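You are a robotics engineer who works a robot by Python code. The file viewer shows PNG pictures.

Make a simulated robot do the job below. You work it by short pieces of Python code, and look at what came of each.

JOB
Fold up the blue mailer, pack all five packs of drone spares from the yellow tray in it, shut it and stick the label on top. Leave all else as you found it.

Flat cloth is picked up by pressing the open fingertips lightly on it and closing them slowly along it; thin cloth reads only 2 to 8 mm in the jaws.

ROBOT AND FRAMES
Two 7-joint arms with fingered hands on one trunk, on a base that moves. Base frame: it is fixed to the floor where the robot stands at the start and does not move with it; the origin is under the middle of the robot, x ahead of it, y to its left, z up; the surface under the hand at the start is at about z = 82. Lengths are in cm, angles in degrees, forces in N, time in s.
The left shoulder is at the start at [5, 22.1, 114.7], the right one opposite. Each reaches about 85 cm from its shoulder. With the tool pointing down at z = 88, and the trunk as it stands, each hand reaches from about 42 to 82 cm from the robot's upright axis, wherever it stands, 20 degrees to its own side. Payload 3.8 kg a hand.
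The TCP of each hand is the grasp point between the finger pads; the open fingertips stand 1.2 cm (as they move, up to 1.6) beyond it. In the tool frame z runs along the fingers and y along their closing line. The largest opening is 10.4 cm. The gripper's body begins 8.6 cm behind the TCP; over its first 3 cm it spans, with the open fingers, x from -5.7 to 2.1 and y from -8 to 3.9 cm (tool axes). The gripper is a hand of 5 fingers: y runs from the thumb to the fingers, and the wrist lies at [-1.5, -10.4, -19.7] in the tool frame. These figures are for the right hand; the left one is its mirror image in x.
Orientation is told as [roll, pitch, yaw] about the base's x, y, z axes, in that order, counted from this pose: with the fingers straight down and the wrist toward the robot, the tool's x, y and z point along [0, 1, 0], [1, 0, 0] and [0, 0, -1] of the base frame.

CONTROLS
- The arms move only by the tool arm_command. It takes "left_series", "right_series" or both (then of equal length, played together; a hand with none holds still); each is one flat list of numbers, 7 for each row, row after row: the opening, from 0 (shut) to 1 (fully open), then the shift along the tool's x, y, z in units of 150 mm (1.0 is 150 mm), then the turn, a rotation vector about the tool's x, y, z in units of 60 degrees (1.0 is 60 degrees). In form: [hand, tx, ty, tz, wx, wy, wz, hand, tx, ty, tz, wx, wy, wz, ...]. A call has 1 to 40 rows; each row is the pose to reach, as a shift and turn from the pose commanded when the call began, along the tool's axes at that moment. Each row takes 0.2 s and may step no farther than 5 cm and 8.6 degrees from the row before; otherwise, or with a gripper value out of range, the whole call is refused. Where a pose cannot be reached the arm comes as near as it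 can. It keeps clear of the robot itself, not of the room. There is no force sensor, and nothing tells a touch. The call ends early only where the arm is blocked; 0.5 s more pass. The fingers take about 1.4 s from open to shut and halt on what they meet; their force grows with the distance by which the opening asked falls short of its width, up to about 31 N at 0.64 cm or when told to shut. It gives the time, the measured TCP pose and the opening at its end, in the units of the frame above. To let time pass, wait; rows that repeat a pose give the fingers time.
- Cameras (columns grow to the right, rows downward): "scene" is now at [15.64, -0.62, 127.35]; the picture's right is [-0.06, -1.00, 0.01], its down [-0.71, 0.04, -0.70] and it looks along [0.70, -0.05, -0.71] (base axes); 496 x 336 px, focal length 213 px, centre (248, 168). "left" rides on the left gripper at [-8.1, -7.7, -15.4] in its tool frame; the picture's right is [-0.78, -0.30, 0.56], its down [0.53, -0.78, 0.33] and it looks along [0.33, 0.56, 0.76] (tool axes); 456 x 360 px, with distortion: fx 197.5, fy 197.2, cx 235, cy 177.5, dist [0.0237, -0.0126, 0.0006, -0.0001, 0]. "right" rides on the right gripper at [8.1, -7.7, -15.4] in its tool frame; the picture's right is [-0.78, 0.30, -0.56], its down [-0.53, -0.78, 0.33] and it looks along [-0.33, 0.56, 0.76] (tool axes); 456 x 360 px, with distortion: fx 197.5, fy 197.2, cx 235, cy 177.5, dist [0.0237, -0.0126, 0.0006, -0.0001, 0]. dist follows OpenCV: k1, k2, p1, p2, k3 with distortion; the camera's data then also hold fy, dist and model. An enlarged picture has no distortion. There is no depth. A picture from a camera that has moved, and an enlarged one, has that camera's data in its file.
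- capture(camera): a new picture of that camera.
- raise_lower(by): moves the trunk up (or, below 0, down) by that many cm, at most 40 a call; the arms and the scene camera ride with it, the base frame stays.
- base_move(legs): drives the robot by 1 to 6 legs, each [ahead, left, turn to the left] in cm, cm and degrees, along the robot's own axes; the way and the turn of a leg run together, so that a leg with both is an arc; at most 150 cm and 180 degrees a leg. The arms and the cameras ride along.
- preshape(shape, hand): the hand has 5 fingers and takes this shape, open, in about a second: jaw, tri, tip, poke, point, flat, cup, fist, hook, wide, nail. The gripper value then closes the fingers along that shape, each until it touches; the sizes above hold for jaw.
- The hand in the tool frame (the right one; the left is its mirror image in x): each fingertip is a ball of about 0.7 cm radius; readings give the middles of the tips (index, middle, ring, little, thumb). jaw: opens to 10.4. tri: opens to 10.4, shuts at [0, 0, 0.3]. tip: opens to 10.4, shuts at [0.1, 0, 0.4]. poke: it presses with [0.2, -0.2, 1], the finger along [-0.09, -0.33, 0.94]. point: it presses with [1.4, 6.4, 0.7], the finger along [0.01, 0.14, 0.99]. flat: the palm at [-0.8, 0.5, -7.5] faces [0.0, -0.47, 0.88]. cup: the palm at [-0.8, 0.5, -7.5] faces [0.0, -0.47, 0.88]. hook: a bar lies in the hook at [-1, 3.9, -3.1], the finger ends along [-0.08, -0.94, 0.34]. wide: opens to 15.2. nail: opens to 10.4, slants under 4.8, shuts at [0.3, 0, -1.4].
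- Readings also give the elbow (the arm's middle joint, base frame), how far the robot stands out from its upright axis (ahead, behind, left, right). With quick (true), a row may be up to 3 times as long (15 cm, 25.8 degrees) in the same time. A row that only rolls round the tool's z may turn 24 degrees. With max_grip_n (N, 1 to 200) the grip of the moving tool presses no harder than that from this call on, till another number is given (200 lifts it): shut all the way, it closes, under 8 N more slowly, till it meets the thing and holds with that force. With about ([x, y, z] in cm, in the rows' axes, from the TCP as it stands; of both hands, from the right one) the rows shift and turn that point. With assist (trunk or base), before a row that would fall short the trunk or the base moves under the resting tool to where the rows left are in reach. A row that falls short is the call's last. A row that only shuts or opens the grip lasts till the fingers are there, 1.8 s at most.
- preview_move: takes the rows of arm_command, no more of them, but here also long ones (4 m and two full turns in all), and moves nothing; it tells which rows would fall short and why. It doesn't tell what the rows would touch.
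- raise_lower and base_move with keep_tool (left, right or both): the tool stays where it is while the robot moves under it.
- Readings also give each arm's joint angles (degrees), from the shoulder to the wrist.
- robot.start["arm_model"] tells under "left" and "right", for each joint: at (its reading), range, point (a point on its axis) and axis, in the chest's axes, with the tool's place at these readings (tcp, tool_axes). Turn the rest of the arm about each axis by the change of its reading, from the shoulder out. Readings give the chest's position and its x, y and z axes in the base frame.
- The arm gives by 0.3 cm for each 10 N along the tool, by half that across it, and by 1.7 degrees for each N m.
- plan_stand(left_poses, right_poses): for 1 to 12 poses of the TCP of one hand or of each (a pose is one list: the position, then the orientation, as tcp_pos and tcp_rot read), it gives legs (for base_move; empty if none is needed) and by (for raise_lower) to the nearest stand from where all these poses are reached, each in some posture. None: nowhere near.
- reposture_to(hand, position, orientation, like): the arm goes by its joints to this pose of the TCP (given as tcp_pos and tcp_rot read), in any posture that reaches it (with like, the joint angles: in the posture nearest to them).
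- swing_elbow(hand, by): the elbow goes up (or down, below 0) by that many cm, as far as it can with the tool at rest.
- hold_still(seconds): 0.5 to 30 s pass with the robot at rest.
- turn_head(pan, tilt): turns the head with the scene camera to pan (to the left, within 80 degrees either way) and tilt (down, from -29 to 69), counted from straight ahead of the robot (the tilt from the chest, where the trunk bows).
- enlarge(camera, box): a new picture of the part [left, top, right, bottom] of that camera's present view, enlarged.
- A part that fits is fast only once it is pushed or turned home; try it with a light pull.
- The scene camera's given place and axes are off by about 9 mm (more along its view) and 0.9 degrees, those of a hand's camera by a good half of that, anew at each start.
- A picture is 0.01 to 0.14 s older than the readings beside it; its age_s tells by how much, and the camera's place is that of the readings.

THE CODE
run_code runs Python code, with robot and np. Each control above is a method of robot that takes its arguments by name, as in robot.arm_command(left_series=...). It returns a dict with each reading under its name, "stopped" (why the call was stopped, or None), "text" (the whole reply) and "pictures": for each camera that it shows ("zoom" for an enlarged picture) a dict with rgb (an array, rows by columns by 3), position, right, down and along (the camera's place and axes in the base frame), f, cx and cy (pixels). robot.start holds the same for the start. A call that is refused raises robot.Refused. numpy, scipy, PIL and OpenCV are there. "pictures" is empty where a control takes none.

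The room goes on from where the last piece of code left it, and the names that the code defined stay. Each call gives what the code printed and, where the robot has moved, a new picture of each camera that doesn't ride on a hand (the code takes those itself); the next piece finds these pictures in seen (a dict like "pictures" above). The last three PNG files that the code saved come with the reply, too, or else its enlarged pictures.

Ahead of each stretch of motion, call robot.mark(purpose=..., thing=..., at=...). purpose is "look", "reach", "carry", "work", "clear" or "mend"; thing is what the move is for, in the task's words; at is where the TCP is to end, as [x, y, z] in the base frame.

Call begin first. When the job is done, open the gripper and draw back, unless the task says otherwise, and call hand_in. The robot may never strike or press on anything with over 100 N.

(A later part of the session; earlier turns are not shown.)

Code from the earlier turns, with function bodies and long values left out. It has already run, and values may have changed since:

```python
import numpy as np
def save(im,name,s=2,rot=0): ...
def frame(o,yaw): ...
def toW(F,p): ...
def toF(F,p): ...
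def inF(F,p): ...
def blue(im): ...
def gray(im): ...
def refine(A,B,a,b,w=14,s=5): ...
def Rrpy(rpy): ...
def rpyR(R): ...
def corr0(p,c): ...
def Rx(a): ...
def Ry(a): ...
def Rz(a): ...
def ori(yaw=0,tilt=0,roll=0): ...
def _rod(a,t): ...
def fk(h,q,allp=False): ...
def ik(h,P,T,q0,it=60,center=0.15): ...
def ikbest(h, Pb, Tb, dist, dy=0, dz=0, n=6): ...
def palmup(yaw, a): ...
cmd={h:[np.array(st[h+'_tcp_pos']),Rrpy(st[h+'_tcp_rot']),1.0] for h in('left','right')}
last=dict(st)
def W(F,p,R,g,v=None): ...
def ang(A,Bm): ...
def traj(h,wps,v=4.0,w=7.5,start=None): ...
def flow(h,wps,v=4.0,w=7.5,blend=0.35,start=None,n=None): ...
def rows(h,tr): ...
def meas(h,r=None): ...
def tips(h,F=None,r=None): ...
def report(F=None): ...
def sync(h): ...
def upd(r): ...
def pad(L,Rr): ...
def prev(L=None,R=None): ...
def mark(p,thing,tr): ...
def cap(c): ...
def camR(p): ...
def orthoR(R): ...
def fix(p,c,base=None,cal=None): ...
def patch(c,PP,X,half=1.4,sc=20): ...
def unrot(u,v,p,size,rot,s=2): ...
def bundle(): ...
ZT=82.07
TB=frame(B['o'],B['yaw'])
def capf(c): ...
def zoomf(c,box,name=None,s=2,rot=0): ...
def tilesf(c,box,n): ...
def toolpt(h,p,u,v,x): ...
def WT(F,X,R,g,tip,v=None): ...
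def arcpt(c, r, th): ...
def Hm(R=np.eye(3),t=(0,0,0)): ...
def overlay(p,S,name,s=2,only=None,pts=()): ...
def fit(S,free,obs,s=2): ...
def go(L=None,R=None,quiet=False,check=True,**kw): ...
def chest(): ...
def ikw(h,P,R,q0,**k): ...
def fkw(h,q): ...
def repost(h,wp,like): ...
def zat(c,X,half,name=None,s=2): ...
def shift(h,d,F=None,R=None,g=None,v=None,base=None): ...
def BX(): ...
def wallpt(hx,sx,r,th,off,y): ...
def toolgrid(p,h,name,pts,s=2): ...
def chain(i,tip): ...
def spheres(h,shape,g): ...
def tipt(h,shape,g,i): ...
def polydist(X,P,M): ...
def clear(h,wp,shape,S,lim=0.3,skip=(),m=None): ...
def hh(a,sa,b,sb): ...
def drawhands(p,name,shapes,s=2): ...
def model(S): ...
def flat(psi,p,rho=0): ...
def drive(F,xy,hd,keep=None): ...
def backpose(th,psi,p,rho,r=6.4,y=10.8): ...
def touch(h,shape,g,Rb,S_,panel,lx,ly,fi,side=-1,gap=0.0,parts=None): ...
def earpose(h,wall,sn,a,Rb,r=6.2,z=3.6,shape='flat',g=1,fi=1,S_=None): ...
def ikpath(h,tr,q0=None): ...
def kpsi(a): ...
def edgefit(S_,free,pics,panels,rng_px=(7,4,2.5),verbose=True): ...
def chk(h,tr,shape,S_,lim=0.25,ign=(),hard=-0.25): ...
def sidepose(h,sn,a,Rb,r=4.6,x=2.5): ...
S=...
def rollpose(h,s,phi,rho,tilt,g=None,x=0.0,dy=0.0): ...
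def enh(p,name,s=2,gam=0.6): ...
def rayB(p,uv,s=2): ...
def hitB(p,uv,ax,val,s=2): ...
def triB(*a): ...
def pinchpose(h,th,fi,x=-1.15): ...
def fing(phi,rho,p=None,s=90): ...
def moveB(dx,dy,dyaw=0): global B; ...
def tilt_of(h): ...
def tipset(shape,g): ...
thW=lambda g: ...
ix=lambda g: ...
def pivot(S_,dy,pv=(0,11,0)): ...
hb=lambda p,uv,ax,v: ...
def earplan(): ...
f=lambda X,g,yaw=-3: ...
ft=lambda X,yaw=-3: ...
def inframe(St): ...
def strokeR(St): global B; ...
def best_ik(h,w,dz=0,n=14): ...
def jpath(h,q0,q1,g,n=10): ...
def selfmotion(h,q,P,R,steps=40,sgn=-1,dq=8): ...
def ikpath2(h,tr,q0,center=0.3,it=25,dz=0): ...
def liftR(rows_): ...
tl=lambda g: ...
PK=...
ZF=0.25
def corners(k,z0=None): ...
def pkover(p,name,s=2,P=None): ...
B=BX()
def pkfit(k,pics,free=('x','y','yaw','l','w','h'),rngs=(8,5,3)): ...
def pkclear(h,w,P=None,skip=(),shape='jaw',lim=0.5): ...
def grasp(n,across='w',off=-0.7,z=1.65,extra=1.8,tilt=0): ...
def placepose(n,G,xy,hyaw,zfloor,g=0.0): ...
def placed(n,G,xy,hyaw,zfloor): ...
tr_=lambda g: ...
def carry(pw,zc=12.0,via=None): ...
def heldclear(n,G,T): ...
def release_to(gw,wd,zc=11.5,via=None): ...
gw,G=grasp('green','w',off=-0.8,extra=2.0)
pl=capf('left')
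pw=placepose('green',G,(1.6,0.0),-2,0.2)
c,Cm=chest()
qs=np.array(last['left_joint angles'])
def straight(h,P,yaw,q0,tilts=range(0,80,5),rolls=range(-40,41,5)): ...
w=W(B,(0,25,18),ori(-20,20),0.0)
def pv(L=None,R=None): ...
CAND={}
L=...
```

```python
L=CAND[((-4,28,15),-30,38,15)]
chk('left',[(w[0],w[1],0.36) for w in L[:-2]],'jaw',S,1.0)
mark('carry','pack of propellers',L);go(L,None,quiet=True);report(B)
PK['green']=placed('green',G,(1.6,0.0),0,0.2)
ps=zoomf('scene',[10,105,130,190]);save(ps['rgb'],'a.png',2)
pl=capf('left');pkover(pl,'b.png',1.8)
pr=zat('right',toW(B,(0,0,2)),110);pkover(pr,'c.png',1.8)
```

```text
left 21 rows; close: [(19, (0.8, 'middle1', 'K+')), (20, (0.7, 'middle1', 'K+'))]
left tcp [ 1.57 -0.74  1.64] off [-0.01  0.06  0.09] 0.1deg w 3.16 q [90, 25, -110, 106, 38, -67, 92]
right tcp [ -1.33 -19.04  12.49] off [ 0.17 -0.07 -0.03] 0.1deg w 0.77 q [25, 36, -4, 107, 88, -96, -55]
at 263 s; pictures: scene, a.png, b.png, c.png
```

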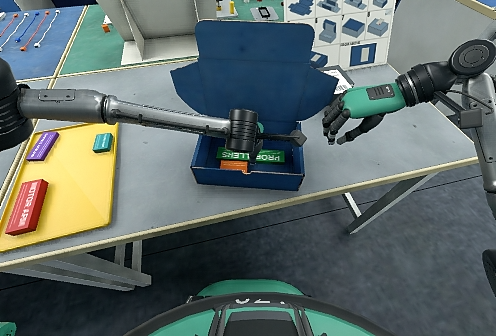

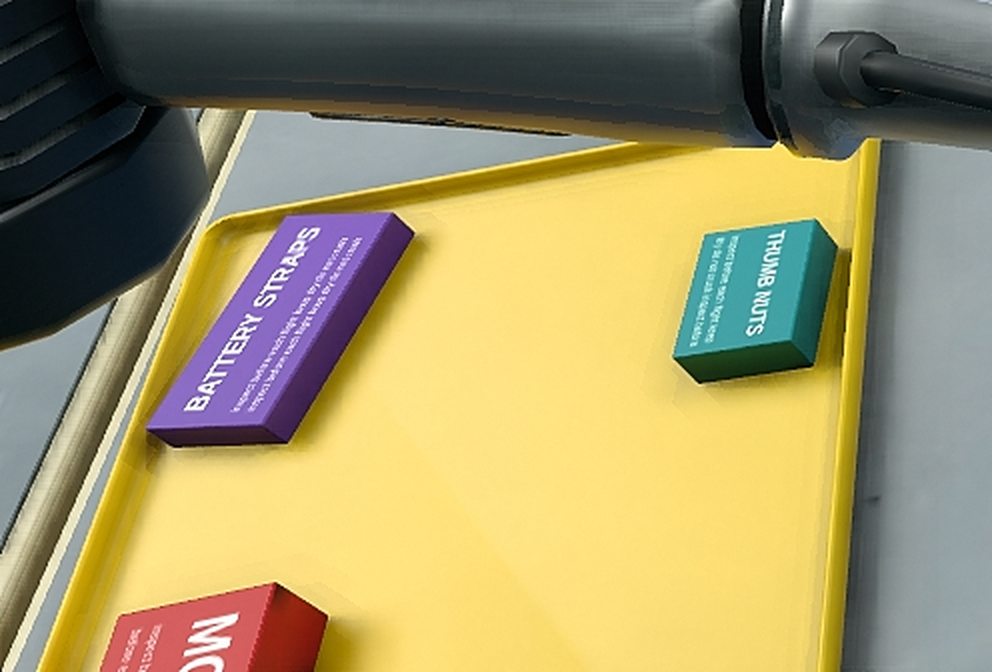

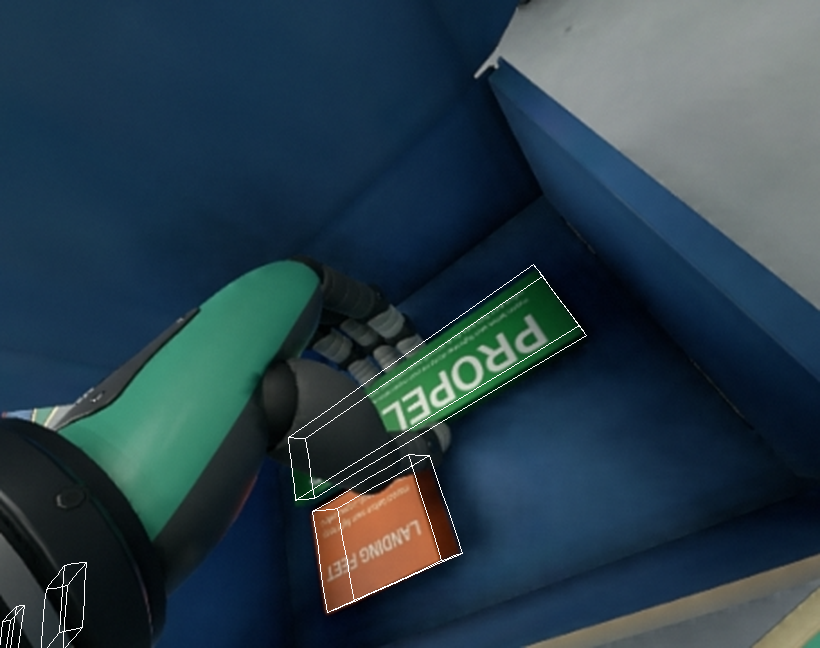

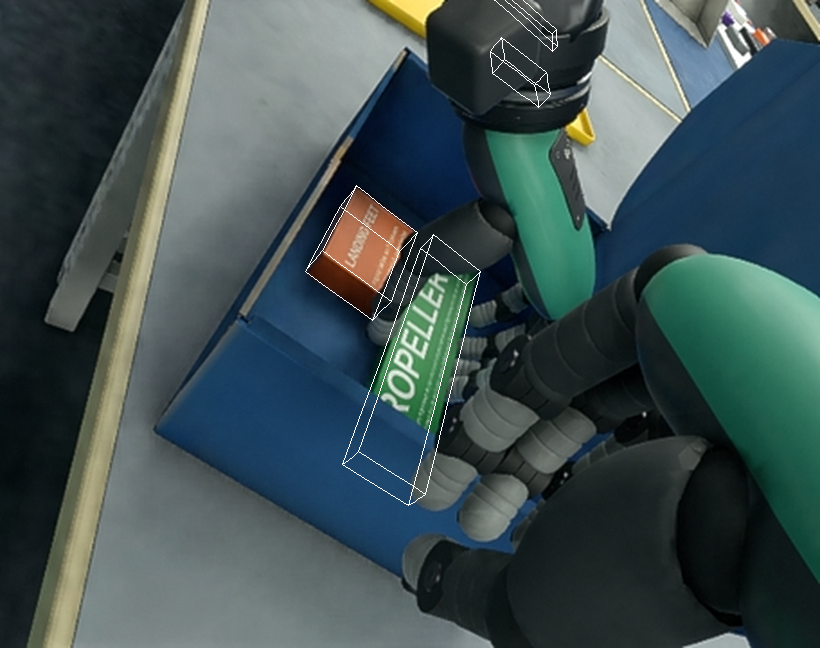

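```python
def hitT(p,uv,z,s=2):
    d=p['along']+(uv[0]/s-p['cx'])/p['f']*p['right']+(uv[1]/s-p['cy'])/p['f']*p['down'];o=toF(TB,p['position']);d=TB['R'].T@d;return (o+d*(z-o[2])/d[2])
bot=np.array([hitT(ps,uv,ZF) for uv in((415,232),(288,444),(165,445))]);print(bot.round(2))
for z in(1.2,1.4,1.6,1.8): print(z,np.array([hitT(ps,uv,z) for uv in((393,212),(253,428),(146,428),(287,215))])[:,:2].round(2).tolist())
print('teal',np.array([hitT(ps,uv,PK['teal']['h']) for uv in((704,224),(816,218),(790,341),(673,355))]).mean(0))
wd0=G['wd']
gw,G=grasp('teal','w',off=-0.7,extra=2.0);print(G,pkclear('left',gw,lim=1.0))
T1,T2=release_to(gw,wd0,via=[W(B,(-1,10,12.8),ori(-15,0),0.5),W(B,(-2.5,24,12.5),ori(-48,0),0.55)])
chk('left',T2[1:-2],'jaw',S,0.6);print([(i,pkclear('left',w,lim=0.3)) for i,w in enumerate(T2) if pkclear('left',w,lim=0.3)]);print(pv(T1+T2))
```

```text
[[19.95 54.91  0.25]
 [10.12 56.78  0.25]
 [11.09 60.96  0.25]]
1.2 [[20.13, 55.07], [10.23, 57.22], [11.1, 60.82], [20.91, 58.94]]
1.4 [[19.89, 54.88], [10.03, 57.01], [10.89, 60.6], [20.66, 58.73]]
1.6 [[19.65, 54.68], [9.83, 56.81], [10.69, 60.38], [20.42, 58.52]]
1.8 [[19.41, 54.49], [9.63, 56.61], [10.49, 60.16], [20.17, 58.31]]
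teal [12.49030992 41.07078988  1.91      ]
{'yaw': -92.71, 'off': -0.7, 'z': 1.65, 'wd': 3.92, 'across': 'w', 'tilt': 0} []
left 17 rows; close: [(0, (0.6, 'middle1', 'lid+'))]
[]
every row is in reach
at 263 s; pictures: scene
```

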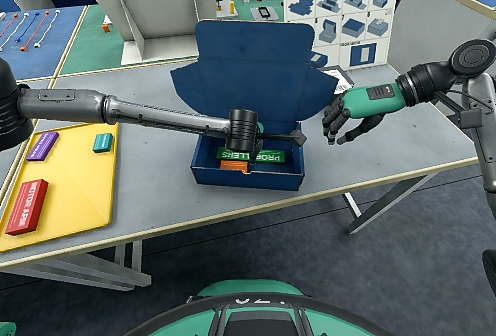

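```python
PK['purple']=dict(x=15.35,y=57.8,yaw=-11.5,l=10.0,w=3.85,h=1.42)
rim=np.array([hitT(ps,uv,1.3) for uv in((206,232),(128,445),(45,650))]);print('rim',rim.round(2))
mark('clear','pack of propellers',T1);go(T1,None,quiet=True)
mark('reach','pack of thumb nuts',T2);go(T2+[(gw[0],gw[1],0.0)]*4,None,quiet=True);report(TB);print(tips('left',TB).round(2))
pl=capf('left');pkover(pl,'a.png',2.2)
pz=zoomf('scene',[170,95,330,205]);pkover(pz,'b.png',2)
```

```text
rim [[20.55 61.54  1.3 ]
 [10.34 61.07  1.3 ]
 [ 2.12 60.93  1.3 ]]
left tcp [11.76 40.82  1.96] off [ 0.02 -0.26  0.31] 0.7deg w 4.17 q [85, 58, -103, 51, 140, -73, -102]
right tcp [-10.71 -16.54  12.56] off [-0.08 -0.09  0.04] 0.1deg w 0.77 q [25, 36, -4, 107, 87, -96, -55]
[[11.   37.69  1.58]
 [12.74 37.51  1.65]
 [14.41 37.76  1.87]
 [15.88 37.6   3.26]
 [11.84 42.7   1.7 ]]
at 271 s; pictures: scene, a.png, b.png
```

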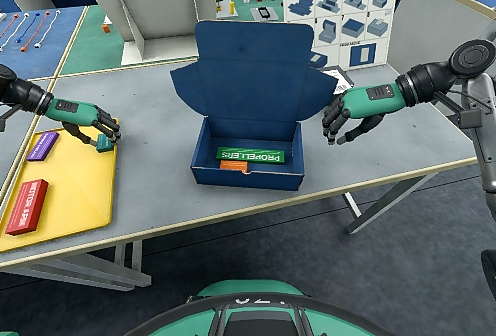

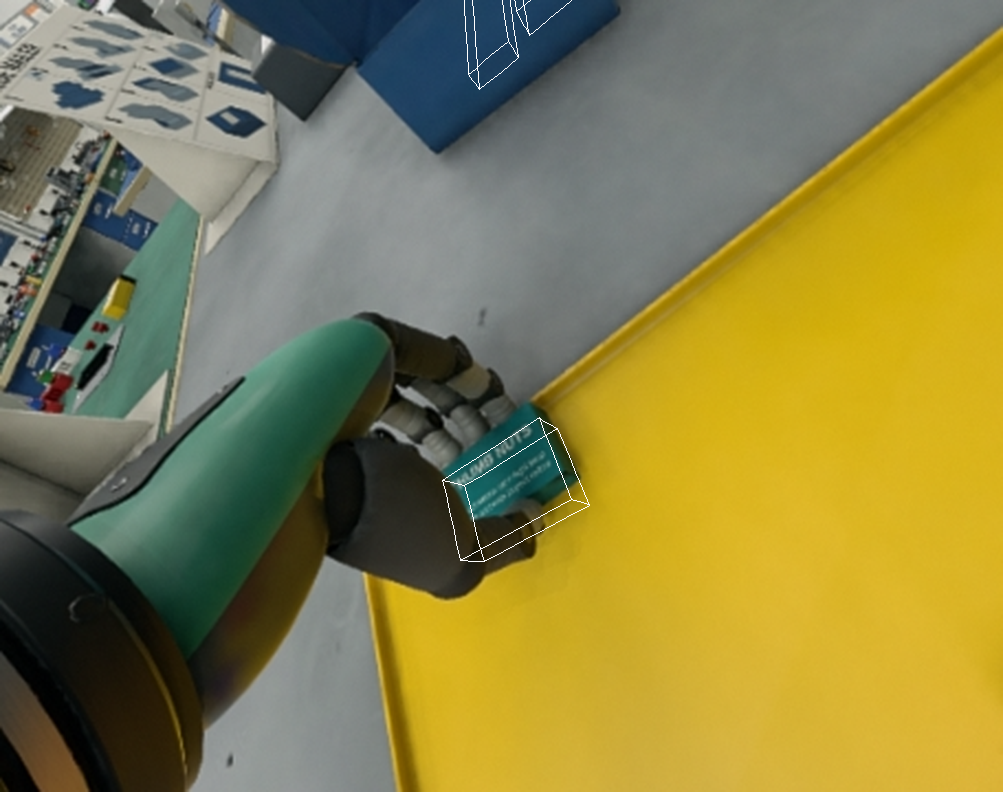

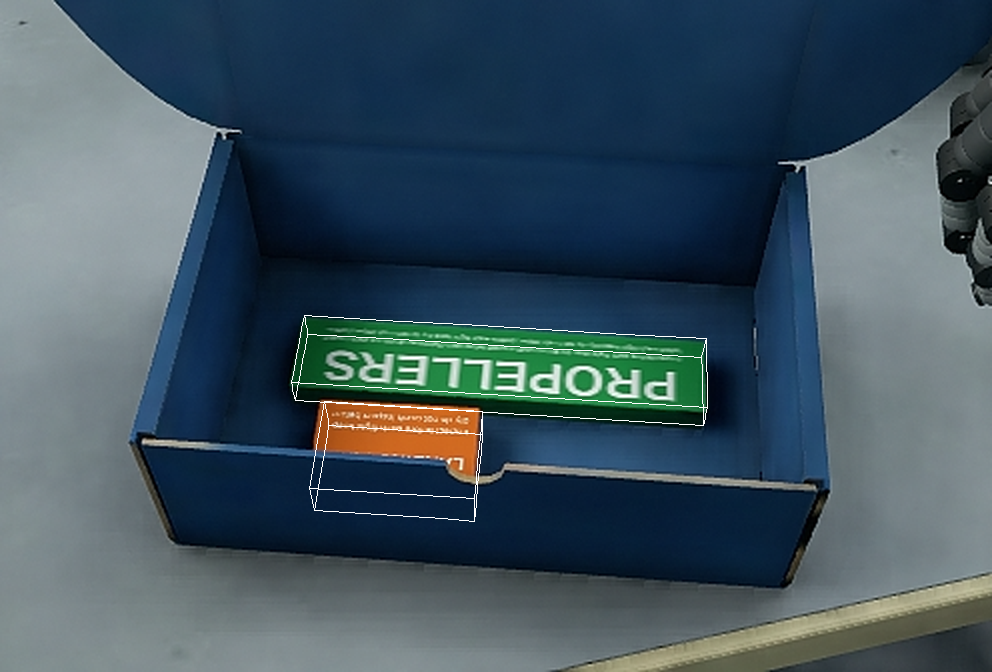

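```python
pl=zat('left',toW(TB,(12,40,1.2)),45);save(pl['rgb'],'a.png',2)
p2=zat('scene',toW(TB,(12,40,1.2)),20);save(p2['rgb'],'b.png',2)
print(last['left_fingertips'],last['left_grip_width'])
```

```text
[[-0.6, 3.15, 0.42], [1.14, 3.25, 0.35], [2.8, 2.92, 0.13], [4.28, 3.03, -1.26], [-0.01, -1.89, 0.24]] 4.17
at 271 s; pictures: a.png, b.png
```

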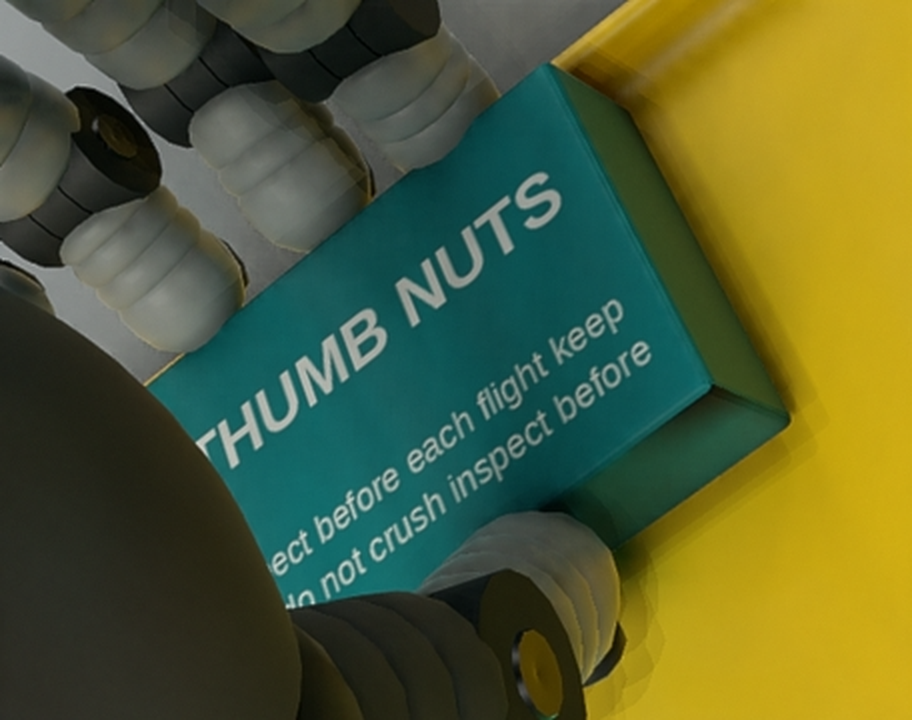

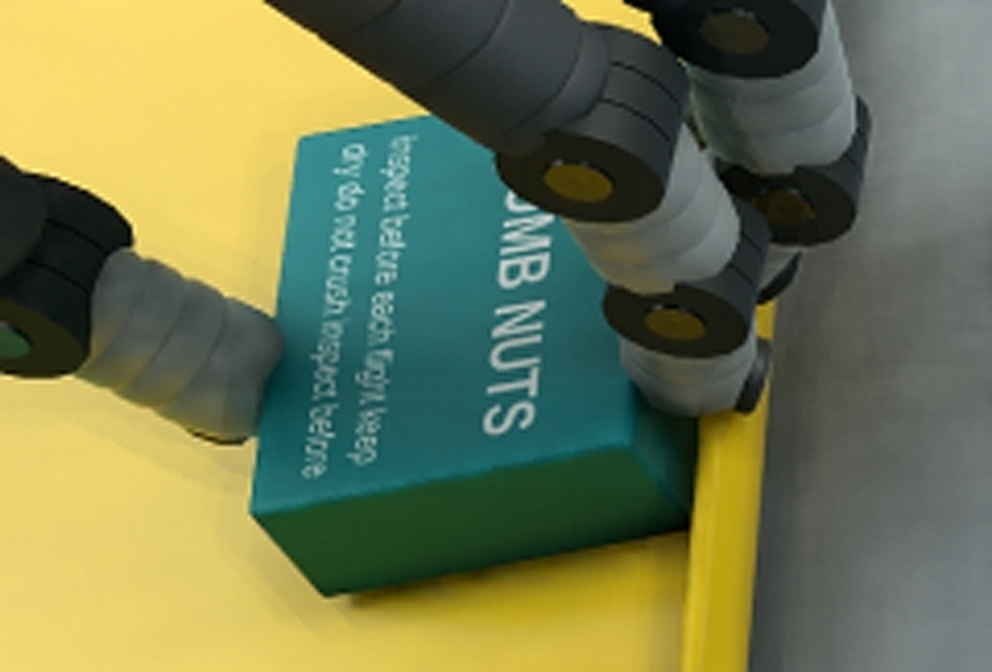

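```python
L=traj('left',[shift('left',(0,0,2.3),TB,g=0.0)],v=0.8)
mark('carry','pack of thumb nuts',L);go(L,None,quiet=True);report(TB);print(last['left_fingertips'])
pl=zat('left',toW(TB,(12,40.6,3.2)),45);p2=zat('scene',toW(TB,(12,40.6,3.2)),20)
k=pkfit({**PK['teal'],'y':40.6,'z0':2.25,'h':3.9},[pl,p2],free=('x','y','yaw'),rngs=(25,12,6));print(k)
pkover(pl,'a.png',2,{'t':k});pkover(p2,'b.png',2,{'t':k})
```

```text
left tcp [11.58 41.09  3.99] off [-0.16  0.02  0.04] 0.2deg w 3.93 q [87, 60, -102, 54, 137, -74, -99]
right tcp [-10.58 -16.52  12.55] off [ 0.05 -0.07  0.03] 0.1deg w 0.77 q [25, 36, -4, 107, 87, -96, -55]
[[-0.64, 3.1, 0.38], [1.08, 2.98, 0.3], [2.76, 2.67, -0.04], [4.28, 2.94, -1.17], [-0.06, -2.02, 0.27]]
{'x': 12.21, 'y': 40.56, 'yaw': 1.63, 'l': 5.9, 'w': 3.92, 'h': 3.9, 'z0': 2.25}
at 272 s; pictures: scene, a.png, b.png
```

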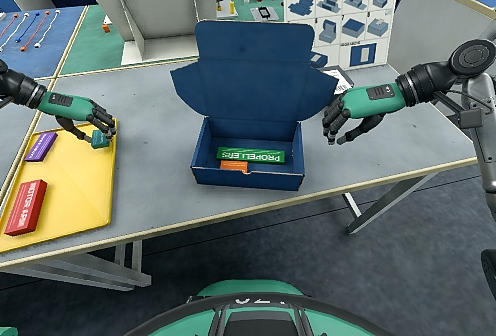

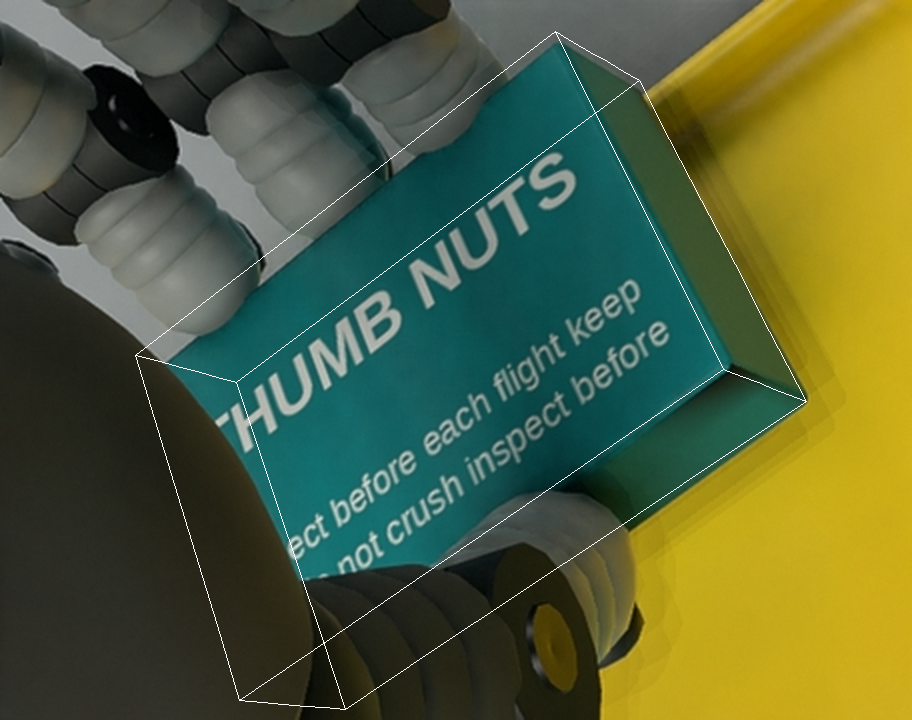

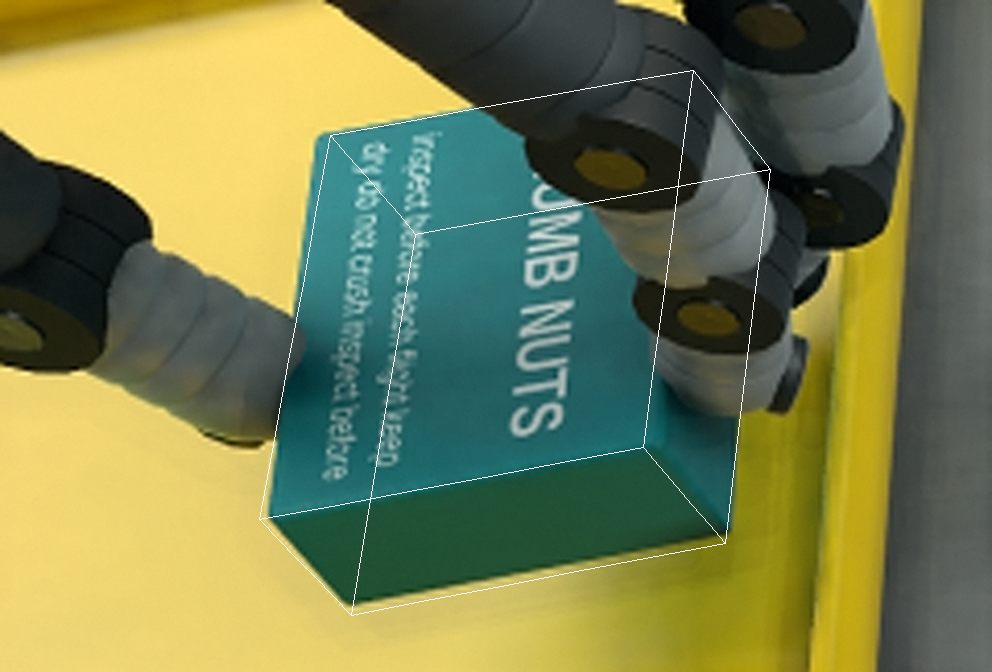

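```python
pw=W(B,(-4.4,-3.85,1.88),ori(-93,0),0.0)
print(clear('left',(pw[0],pw[1],5.4/10.4),'jaw',S,1.3),pkclear('left',(pw[0],pw[1],5.4/10.4),skip=('teal',),lim=1.2),hh((pw[0],pw[1],.5),'jaw',cmd['right'],'jaw'))
L=carry(pw,via=[W(B,(-4,20,12.8),ori(-85,0),0.0)])
print(heldclear('teal',G,L));chk('left',[(w[0],w[1],0.4) for w in L[1:-2]],'jaw',S,1.0)
mark('carry','pack of thumb nuts',L);go(L,None,quiet=True);report(B)
c_=toF(TB,toW(B,(-3.8,-4.4,0)));PK['teal'].update(x=float(c_[0]),y=float(c_[1]),yaw=S['yaw']+1,z0=0.2,h=1.86)
pr=zat('right',toW(B,(-2,-2,2)),100);pkover(pr,'c.png',1.8)
ps=zoomf('scene',[0,110,150,250]);pkover(ps,'a.png',2)
```

```text
[(0.6, 'middleT', 'base+'), (0.7, 'indexT', 'base+'), (0.7, 'thumbT', 'base+'), (0.8, 'middleT', 'table'), (1.0, 'ringT', 'base+')] [(0.8, 'ringT', 'green'), (0.0, 'thumb2', 'orange')] (8.4, 'palm', 'middle2')
[]
left 19 rows; close: []
left tcp [-4.48 -3.7   1.83] off [-0.08  0.15 -0.05] 0.3deg w 3.93 q [92, 29, -111, 97, 112, -38, -46]
right tcp [ -1.44 -19.02  12.52] off [ 0.06 -0.04  0.  ] 0.1deg w 0.77 q [25, 36, -4, 107, 87, -96, -55]
at 276 s; pictures: scene, c.png, a.png
```

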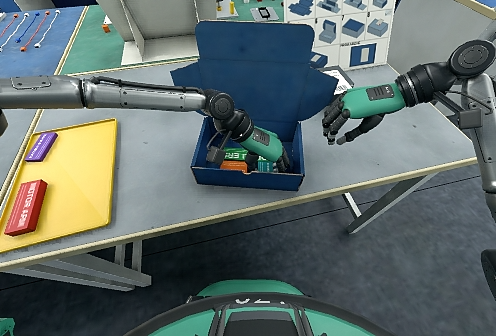

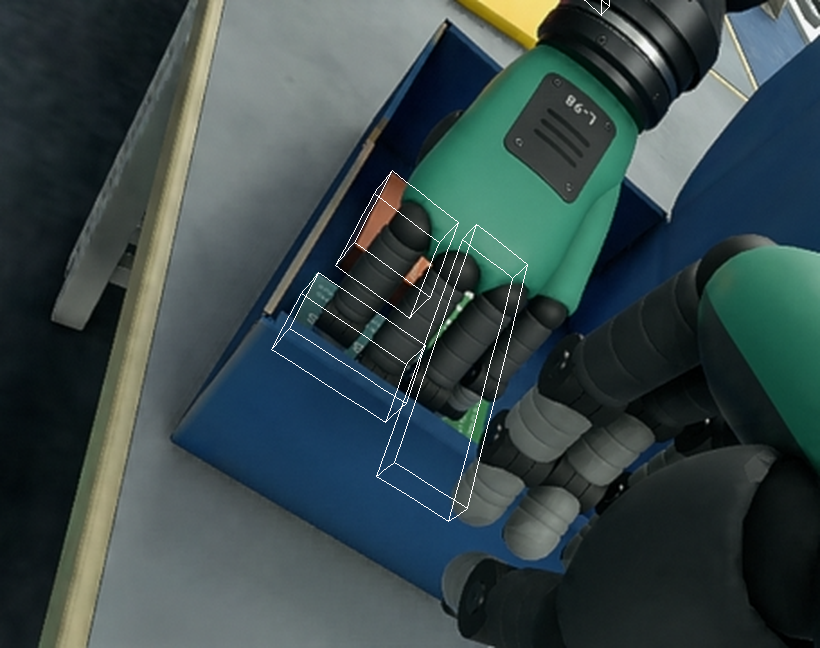

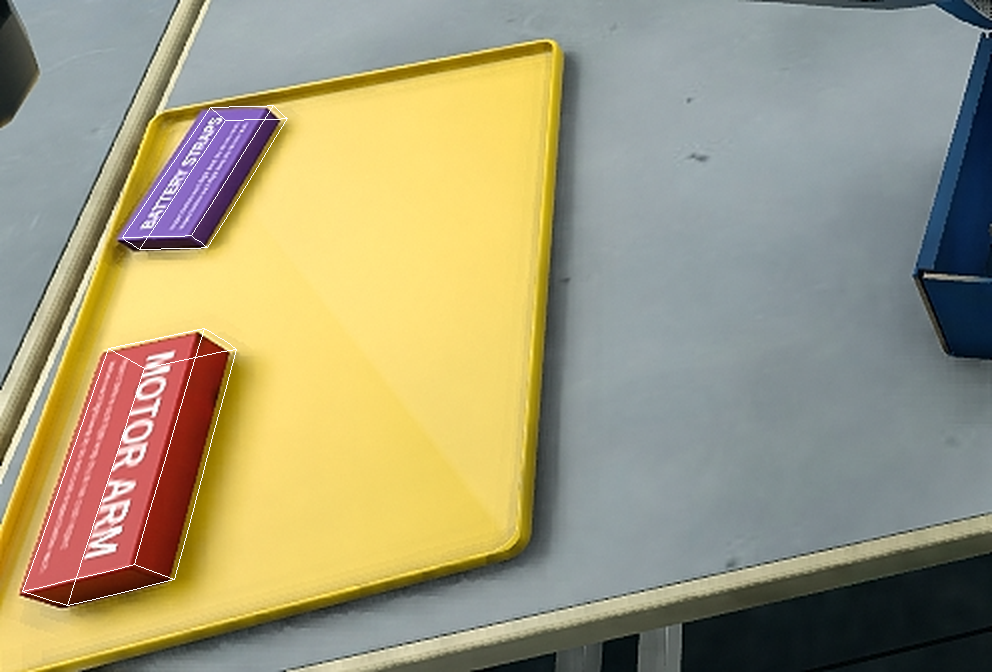

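```python
for z in(0.95,):
    print('left rim',np.array([hitT(ps,uv,z) for uv in((150,128),(104,255),(55,388),(2,535))]).round(2).tolist())
    print('right rim',np.array([hitT(ps,uv,z) for uv in((559,55),(541,300),(523,535))]).round(2).tolist())
    print('back rim',np.array([hitT(ps,uv,z) for uv in((165,111),(540,42))]).round(2).tolist())
p2=zat('scene',toW(TB,(14,59,1)),22);save(p2['rgb'],'a.png',2)
for n in('red','purple'):
    gw_,G_=grasp(n,'w',off=-0.7,extra=1.8);print(n,toF(TB,gw_[0]+np.array([tipt('left','jaw',gw_[2],i) for i in range(5)])@gw_[1].T).round(1).tolist(),best_ik('left',gw_,0,6))
```

```text
left rim [[20.2, 62.33, 0.95], [10.2, 61.8, 0.95], [1.42, 61.38, 0.95], [-6.78, 60.93, 0.95]]
right rim [[20.96, 38.38, 0.95], [1.23, 37.41, 0.95], [-12.59, 36.77, 0.95]]
back rim [[21.55, 61.87, 0.95], [22.53, 39.72, 0.95]]
red [[-5.4, 51.5, 1.3], [-3.7, 51.6, 1.2], [-2.1, 51.6, 1.7], [-0.6, 51.7, 3.3], [-5.1, 59.3, 1.4]] [(49, [21, 98, -51, 81, -34, 66, 67]), (23, [105, 22, 124, 81, 79, 92, 9])]
purple [[13.4, 54.6, 1.3], [15.0, 54.3, 1.2], [16.6, 53.8, 1.7], [18.1, 53.6, 3.2], [15.4, 61.5, 1.4]] []
at 276 s; pictures: a.png
```

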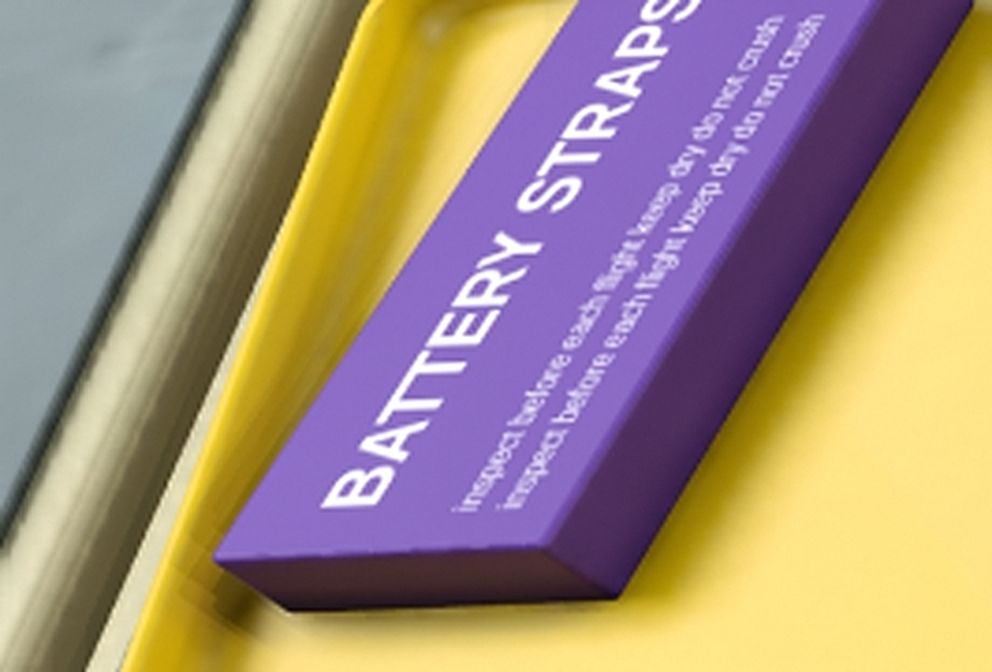

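```python
ps=capf('scene');pl=capf('left');pr=capf('right')
save(ps['rgb'],'s.png');save(pl['rgb'],'l.png');save(pr['rgb'],'r.png')
report(B)
```

```text
left tcp [-4.48 -3.7   1.83] off [-0.08  0.15 -0.05] 0.3deg w 3.93 q [92, 29, -111, 97, 112, -38, -46]
right tcp [ -1.44 -19.02  12.52] off [ 0.06 -0.04  0.  ] 0.1deg w 0.77 q [25, 36, -4, 107, 87, -96, -55]
at 276 s; pictures: s.png, l.png, r.png
```

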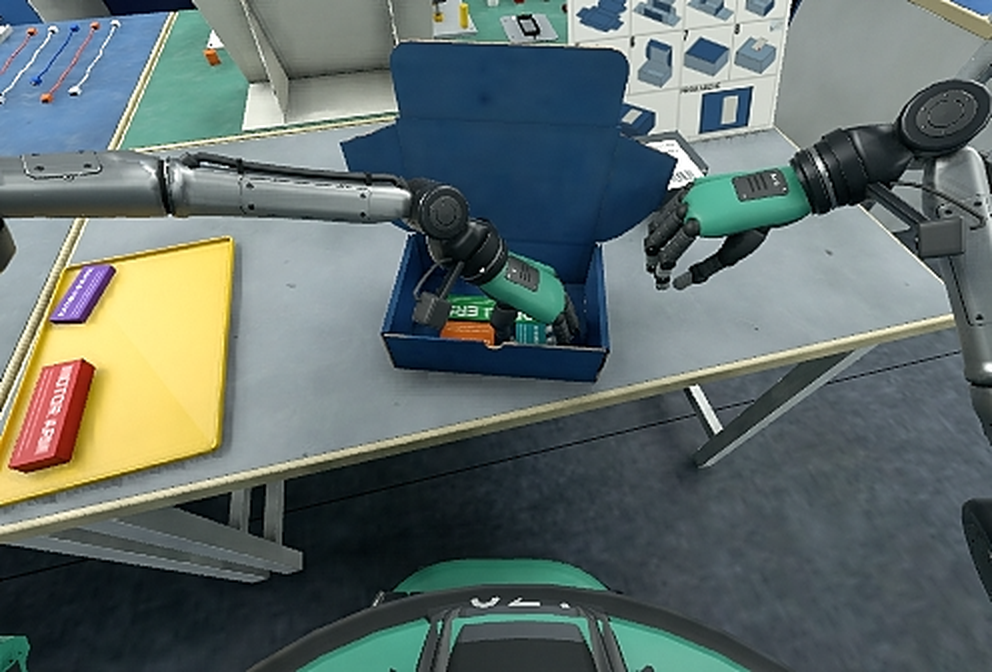

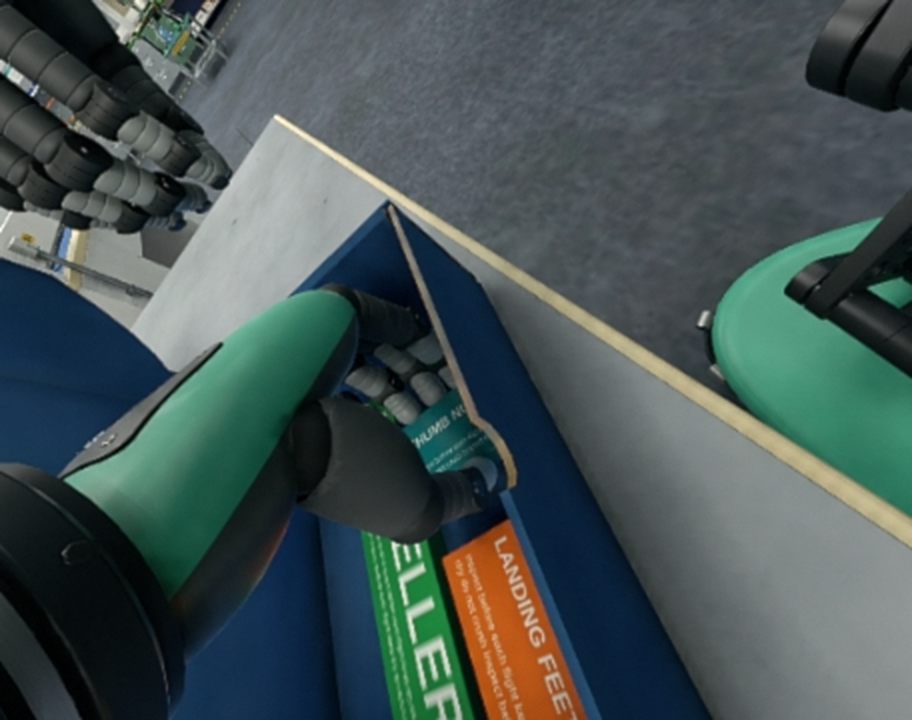

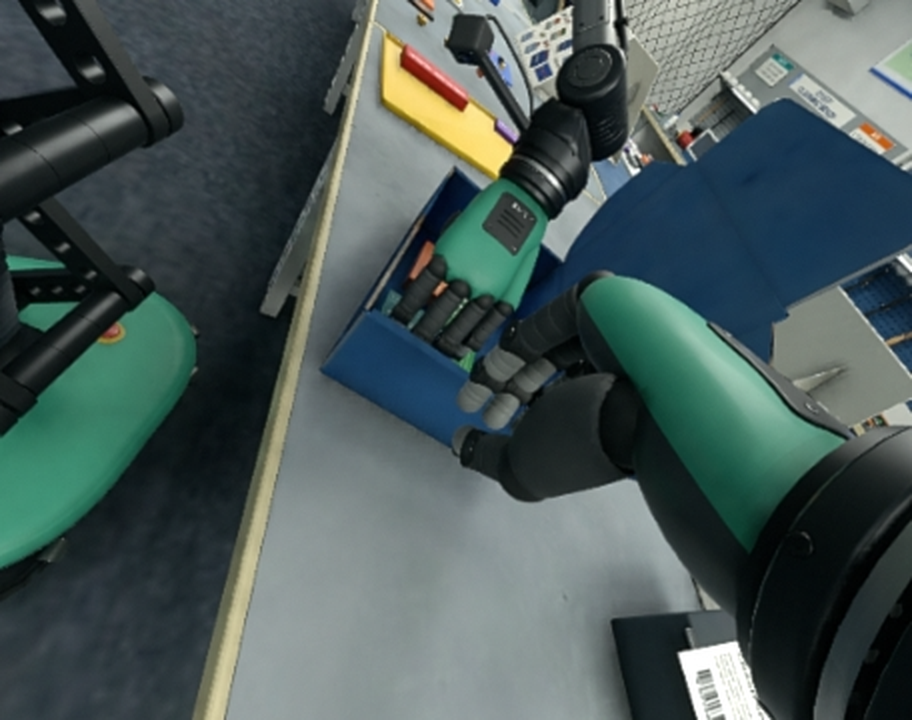

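```python
gw,G=grasp('red',off=-0.9,z=1.7,extra=1.7)
c0=cmd['left'];g1=5.0/10.4
st=(c0[0]+B['R']@[0,-0.45,0],c0[1],g1)
T1=traj('left',[st],v=0.25)
up=lambda w,z,g:(np.array([w[0][0],w[0][1],ZT+z]),w[1],g)
T2=flow('left',[up(st,13,g1),up(gw,9.0,gw[2]),(gw[0]+[0,0,3.6],gw[1],gw[2])],v=4,w=7,blend=0.3,start=st)
chk('left',T1+T2,'jaw',S,lim=0.5,hard=-9)
print([ (i,pkclear('left',w,lim=0.3)) for i,w in enumerate(T1+T2) if pkclear('left',w,lim=0.3)])
print(min(hh(w,'jaw',cmd['right'],'jaw') for w in T1+T2))
T3=traj('left',[gw],v=0.9,start=T2[-1])
print(pv(T1+T2+T3))
print(pkclear('left',gw,lim=1.0))
pw=placepose('red',G,(1.5,0),-1,1.6)
for yy in(-1.5,0,1.5,3):
    pw=placepose('red',G,(1.5,yy),-1,1.6,g=(4.46+1)/10.4);print(yy,clear('left',pw,'jaw',S,lim=1.5),pkclear('left',pw,skip=('red',),lim=1))
```

```text
left 21 rows; close: []
[(0, [(-1.0, 'indexT', 'teal')])]
(5.4, 'ring1', 'middle1')
every row is in reach
[(0.9, 'indexT', 'red')]
-1.5 [(0.4, 'middle1', 'K+'), (0.8, 'middle1', 'lid+'), (1.0, 'middle2', 'K+'), (1.1, 'ring1', 'K+'), (1.2, 'middle0', 'lid+'), (1.2, 'ring1', 'lid+'), (1.3, 'middle0', 'K+'), (1.3, 'ring2', 'K+'), (1.4, 'index1', 'K+')] [(0.1, 'thumbT', 'teal')]
0 [(0.4, 'middle1', 'K+'), (0.8, 'middle1', 'lid+'), (1.0, 'middle2', 'K+'), (1.1, 'ring1', 'K+'), (1.2, 'middle0', 'lid+'), (1.2, 'ring1', 'lid+'), (1.3, 'middle0', 'K+'), (1.3, 'ring2', 'K+'), (1.4, 'index1', 'K+')] [(0.8, 'thumbT', 'orange')]
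1.5 [(0.4, 'middle1', 'K+'), (0.8, 'middle1', 'lid+'), (1.0, 'middle2', 'K+'), (1.1, 'ring1', 'K+'), (1.2, 'middle0', 'lid+'), (1.2, 'ring1', 'lid+'), (1.3, 'middle0', 'K+'), (1.3, 'ring2', 'K+'), (1.4, 'index1', 'K+')] [(-0.0, 'thumbT', 'orange')]
3 [(0.4, 'middle1', 'K+'), (0.8, 'middle1', 'lid+'), (1.0, 'middle2', 'K+'), (1.1, 'ring1', 'K+'), (1.2, 'middle0', 'lid+'), (1.2, 'ring1', 'lid+'), (1.3, 'middle0', 'K+'), (1.3, 'ring2', 'K+'), (1.4, 'index1', 'K+')] [(-0.0, 'thumbT', 'orange')]
at 276 s; pictures: scene
```

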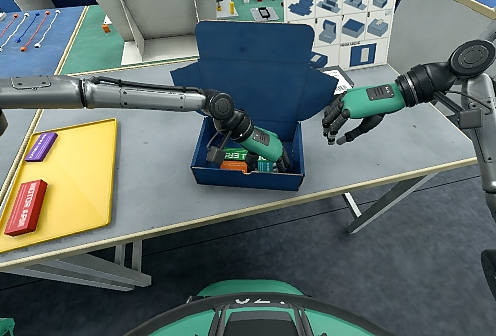

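```python
gw,G=grasp('red',off=-0.9,z=1.8,extra=1.7)
T1=[(w[0],w[1],g1) for w in traj('left',[st],v=0.16)]
T2=flow('left',[up(st,13,g1),up(gw,9.0,gw[2]),(gw[0]+[0,0,3.4],gw[1],gw[2])],v=4,w=7,blend=0.3,start=st)
mark('clear','teal pack',T2[:4]);go(T1+T2[:4],quiet=True)
mark('reach','red pack',[gw]);go(T2[4:])
pl=capf('left');pr=capf('right');ps=capf('scene')
pz=zat('left',toW(TB,(-4.3,55.4,1.5)),110);pkover(pz,'l.png',P={'red':PK['red']})
pz2=zat('scene',toW(B,(0,0,2)),70);pkover(pz2,'s.png',P={k:PK[k] for k in('teal','green','orange')})
pkover(pr,'r.png')
```

```text
left tcp [-5.22 55.37  5.19] off [-0.05 -0.02 -0.01] 0.1deg w 5.93 q [99, 100, -112, 84, 130, -76, -102]
right tcp [-10.49 -16.41  12.57] off [0.14 0.04 0.05] 0.1deg w 0.77 q [25, 36, -4, 107, 87, -96, -55]
at 282 s; pictures: scene, l.png, s.png, r.png
```

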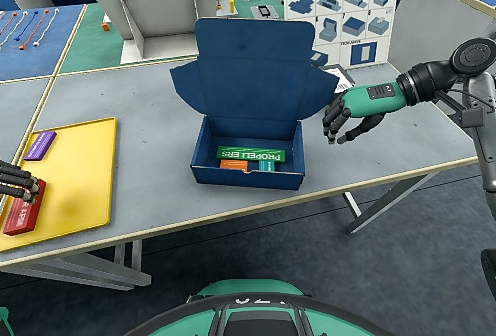

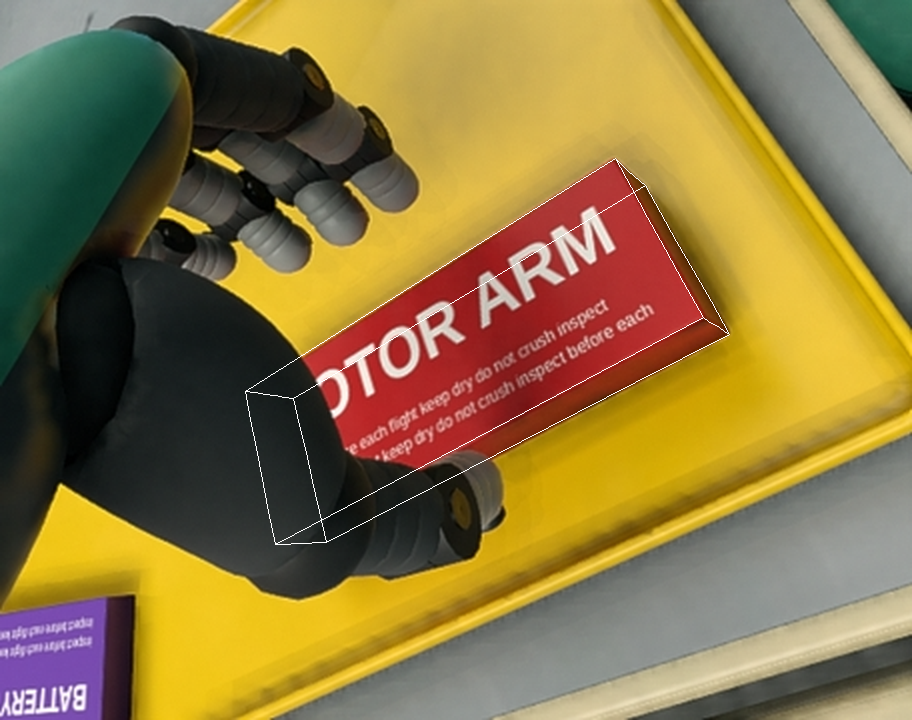

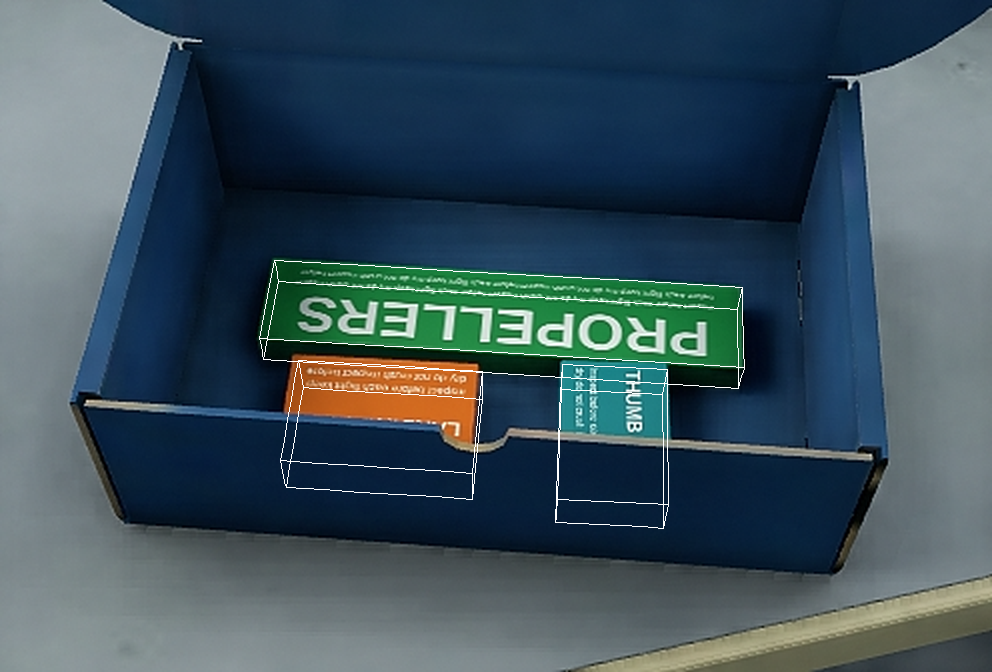

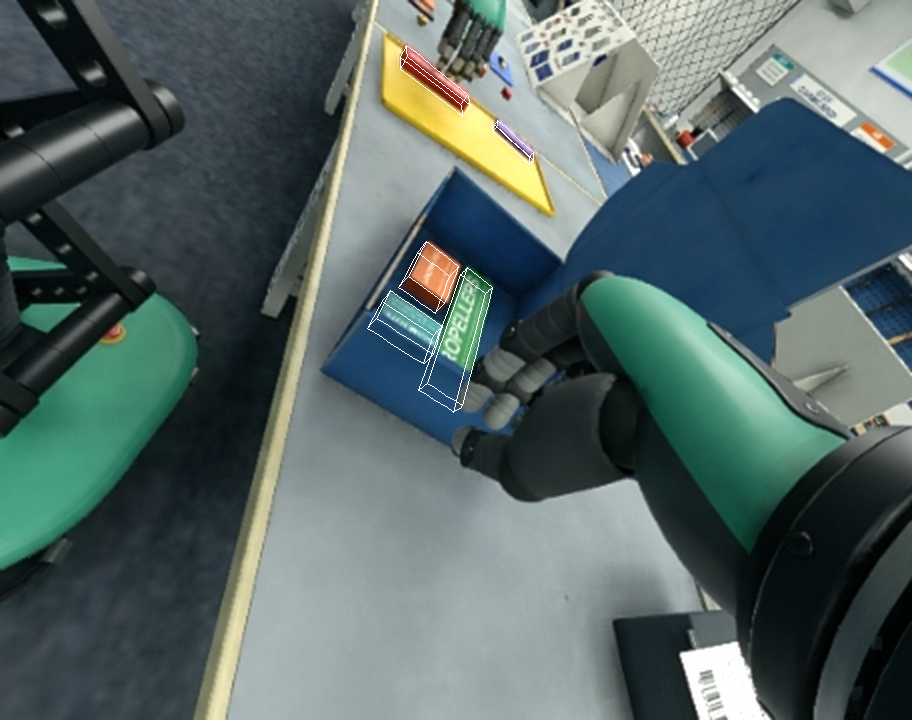

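```python
pp_l=capf('left');pp_z=zat('left',toW(TB,(14,58,1)),110);pkover(pp_z,'p.png',P={'purple':PK['purple']})
T3=traj('left',[gw],v=1.2)
go(T3+[(gw[0],gw[1],0.0)]*4)
pw=placepose('red',G,(1.4,0),-1,1.6)
T=carry(pw,zc=12.5)
print(len(T),heldclear('red',G,T));chk('left',[(w[0],w[1],4.46/10.4) for w in T],'jaw',S,lim=0.6,hard=-9)
print(pv(T)); print(ikpath2('left',T[::3],last['left_joint angles']))
save(capf('left')['rgb'],'l.png')
```

```text
left tcp [-5.23 55.32  1.78] off [-0.07 -0.06 -0.02] 0.1deg w 3.83 q [96, 97, -116, 81, 134, -71, -107]
right tcp [-10.52 -16.41  12.61] off [0.11 0.04 0.09] 0.1deg w 0.77 q [25, 36, -4, 107, 87, -96, -55]
25 []
left 25 rows; close: []
every row is in reach
[(0.0, 27, [70, 97, -92, 82, 137, -70, -108]), (0.0, 34, [83, 104, -88, 90, 130, -80, -93]), (0.0, 33, [84, 106, -87, 111, 124, -63, -67]), (0.0, 19, [71, 101, -75, 125, 108, -46, -33]), (0.0, 11, [61, 86, -63, 133, 74, -50, 15]), (0.0, 13, [66, 62, -68, 131, 51, -69, 47]), (0.0, 25, [82, 38, -85, 119, 44, -81, 72]), (0.0, 34, [72, 28, -85, 109, 32, -81, 77]), (0.0, 35, [66, 27, -83, 107, 27, -80, 75])]
at 285 s; pictures: scene, p.png, l.png
```

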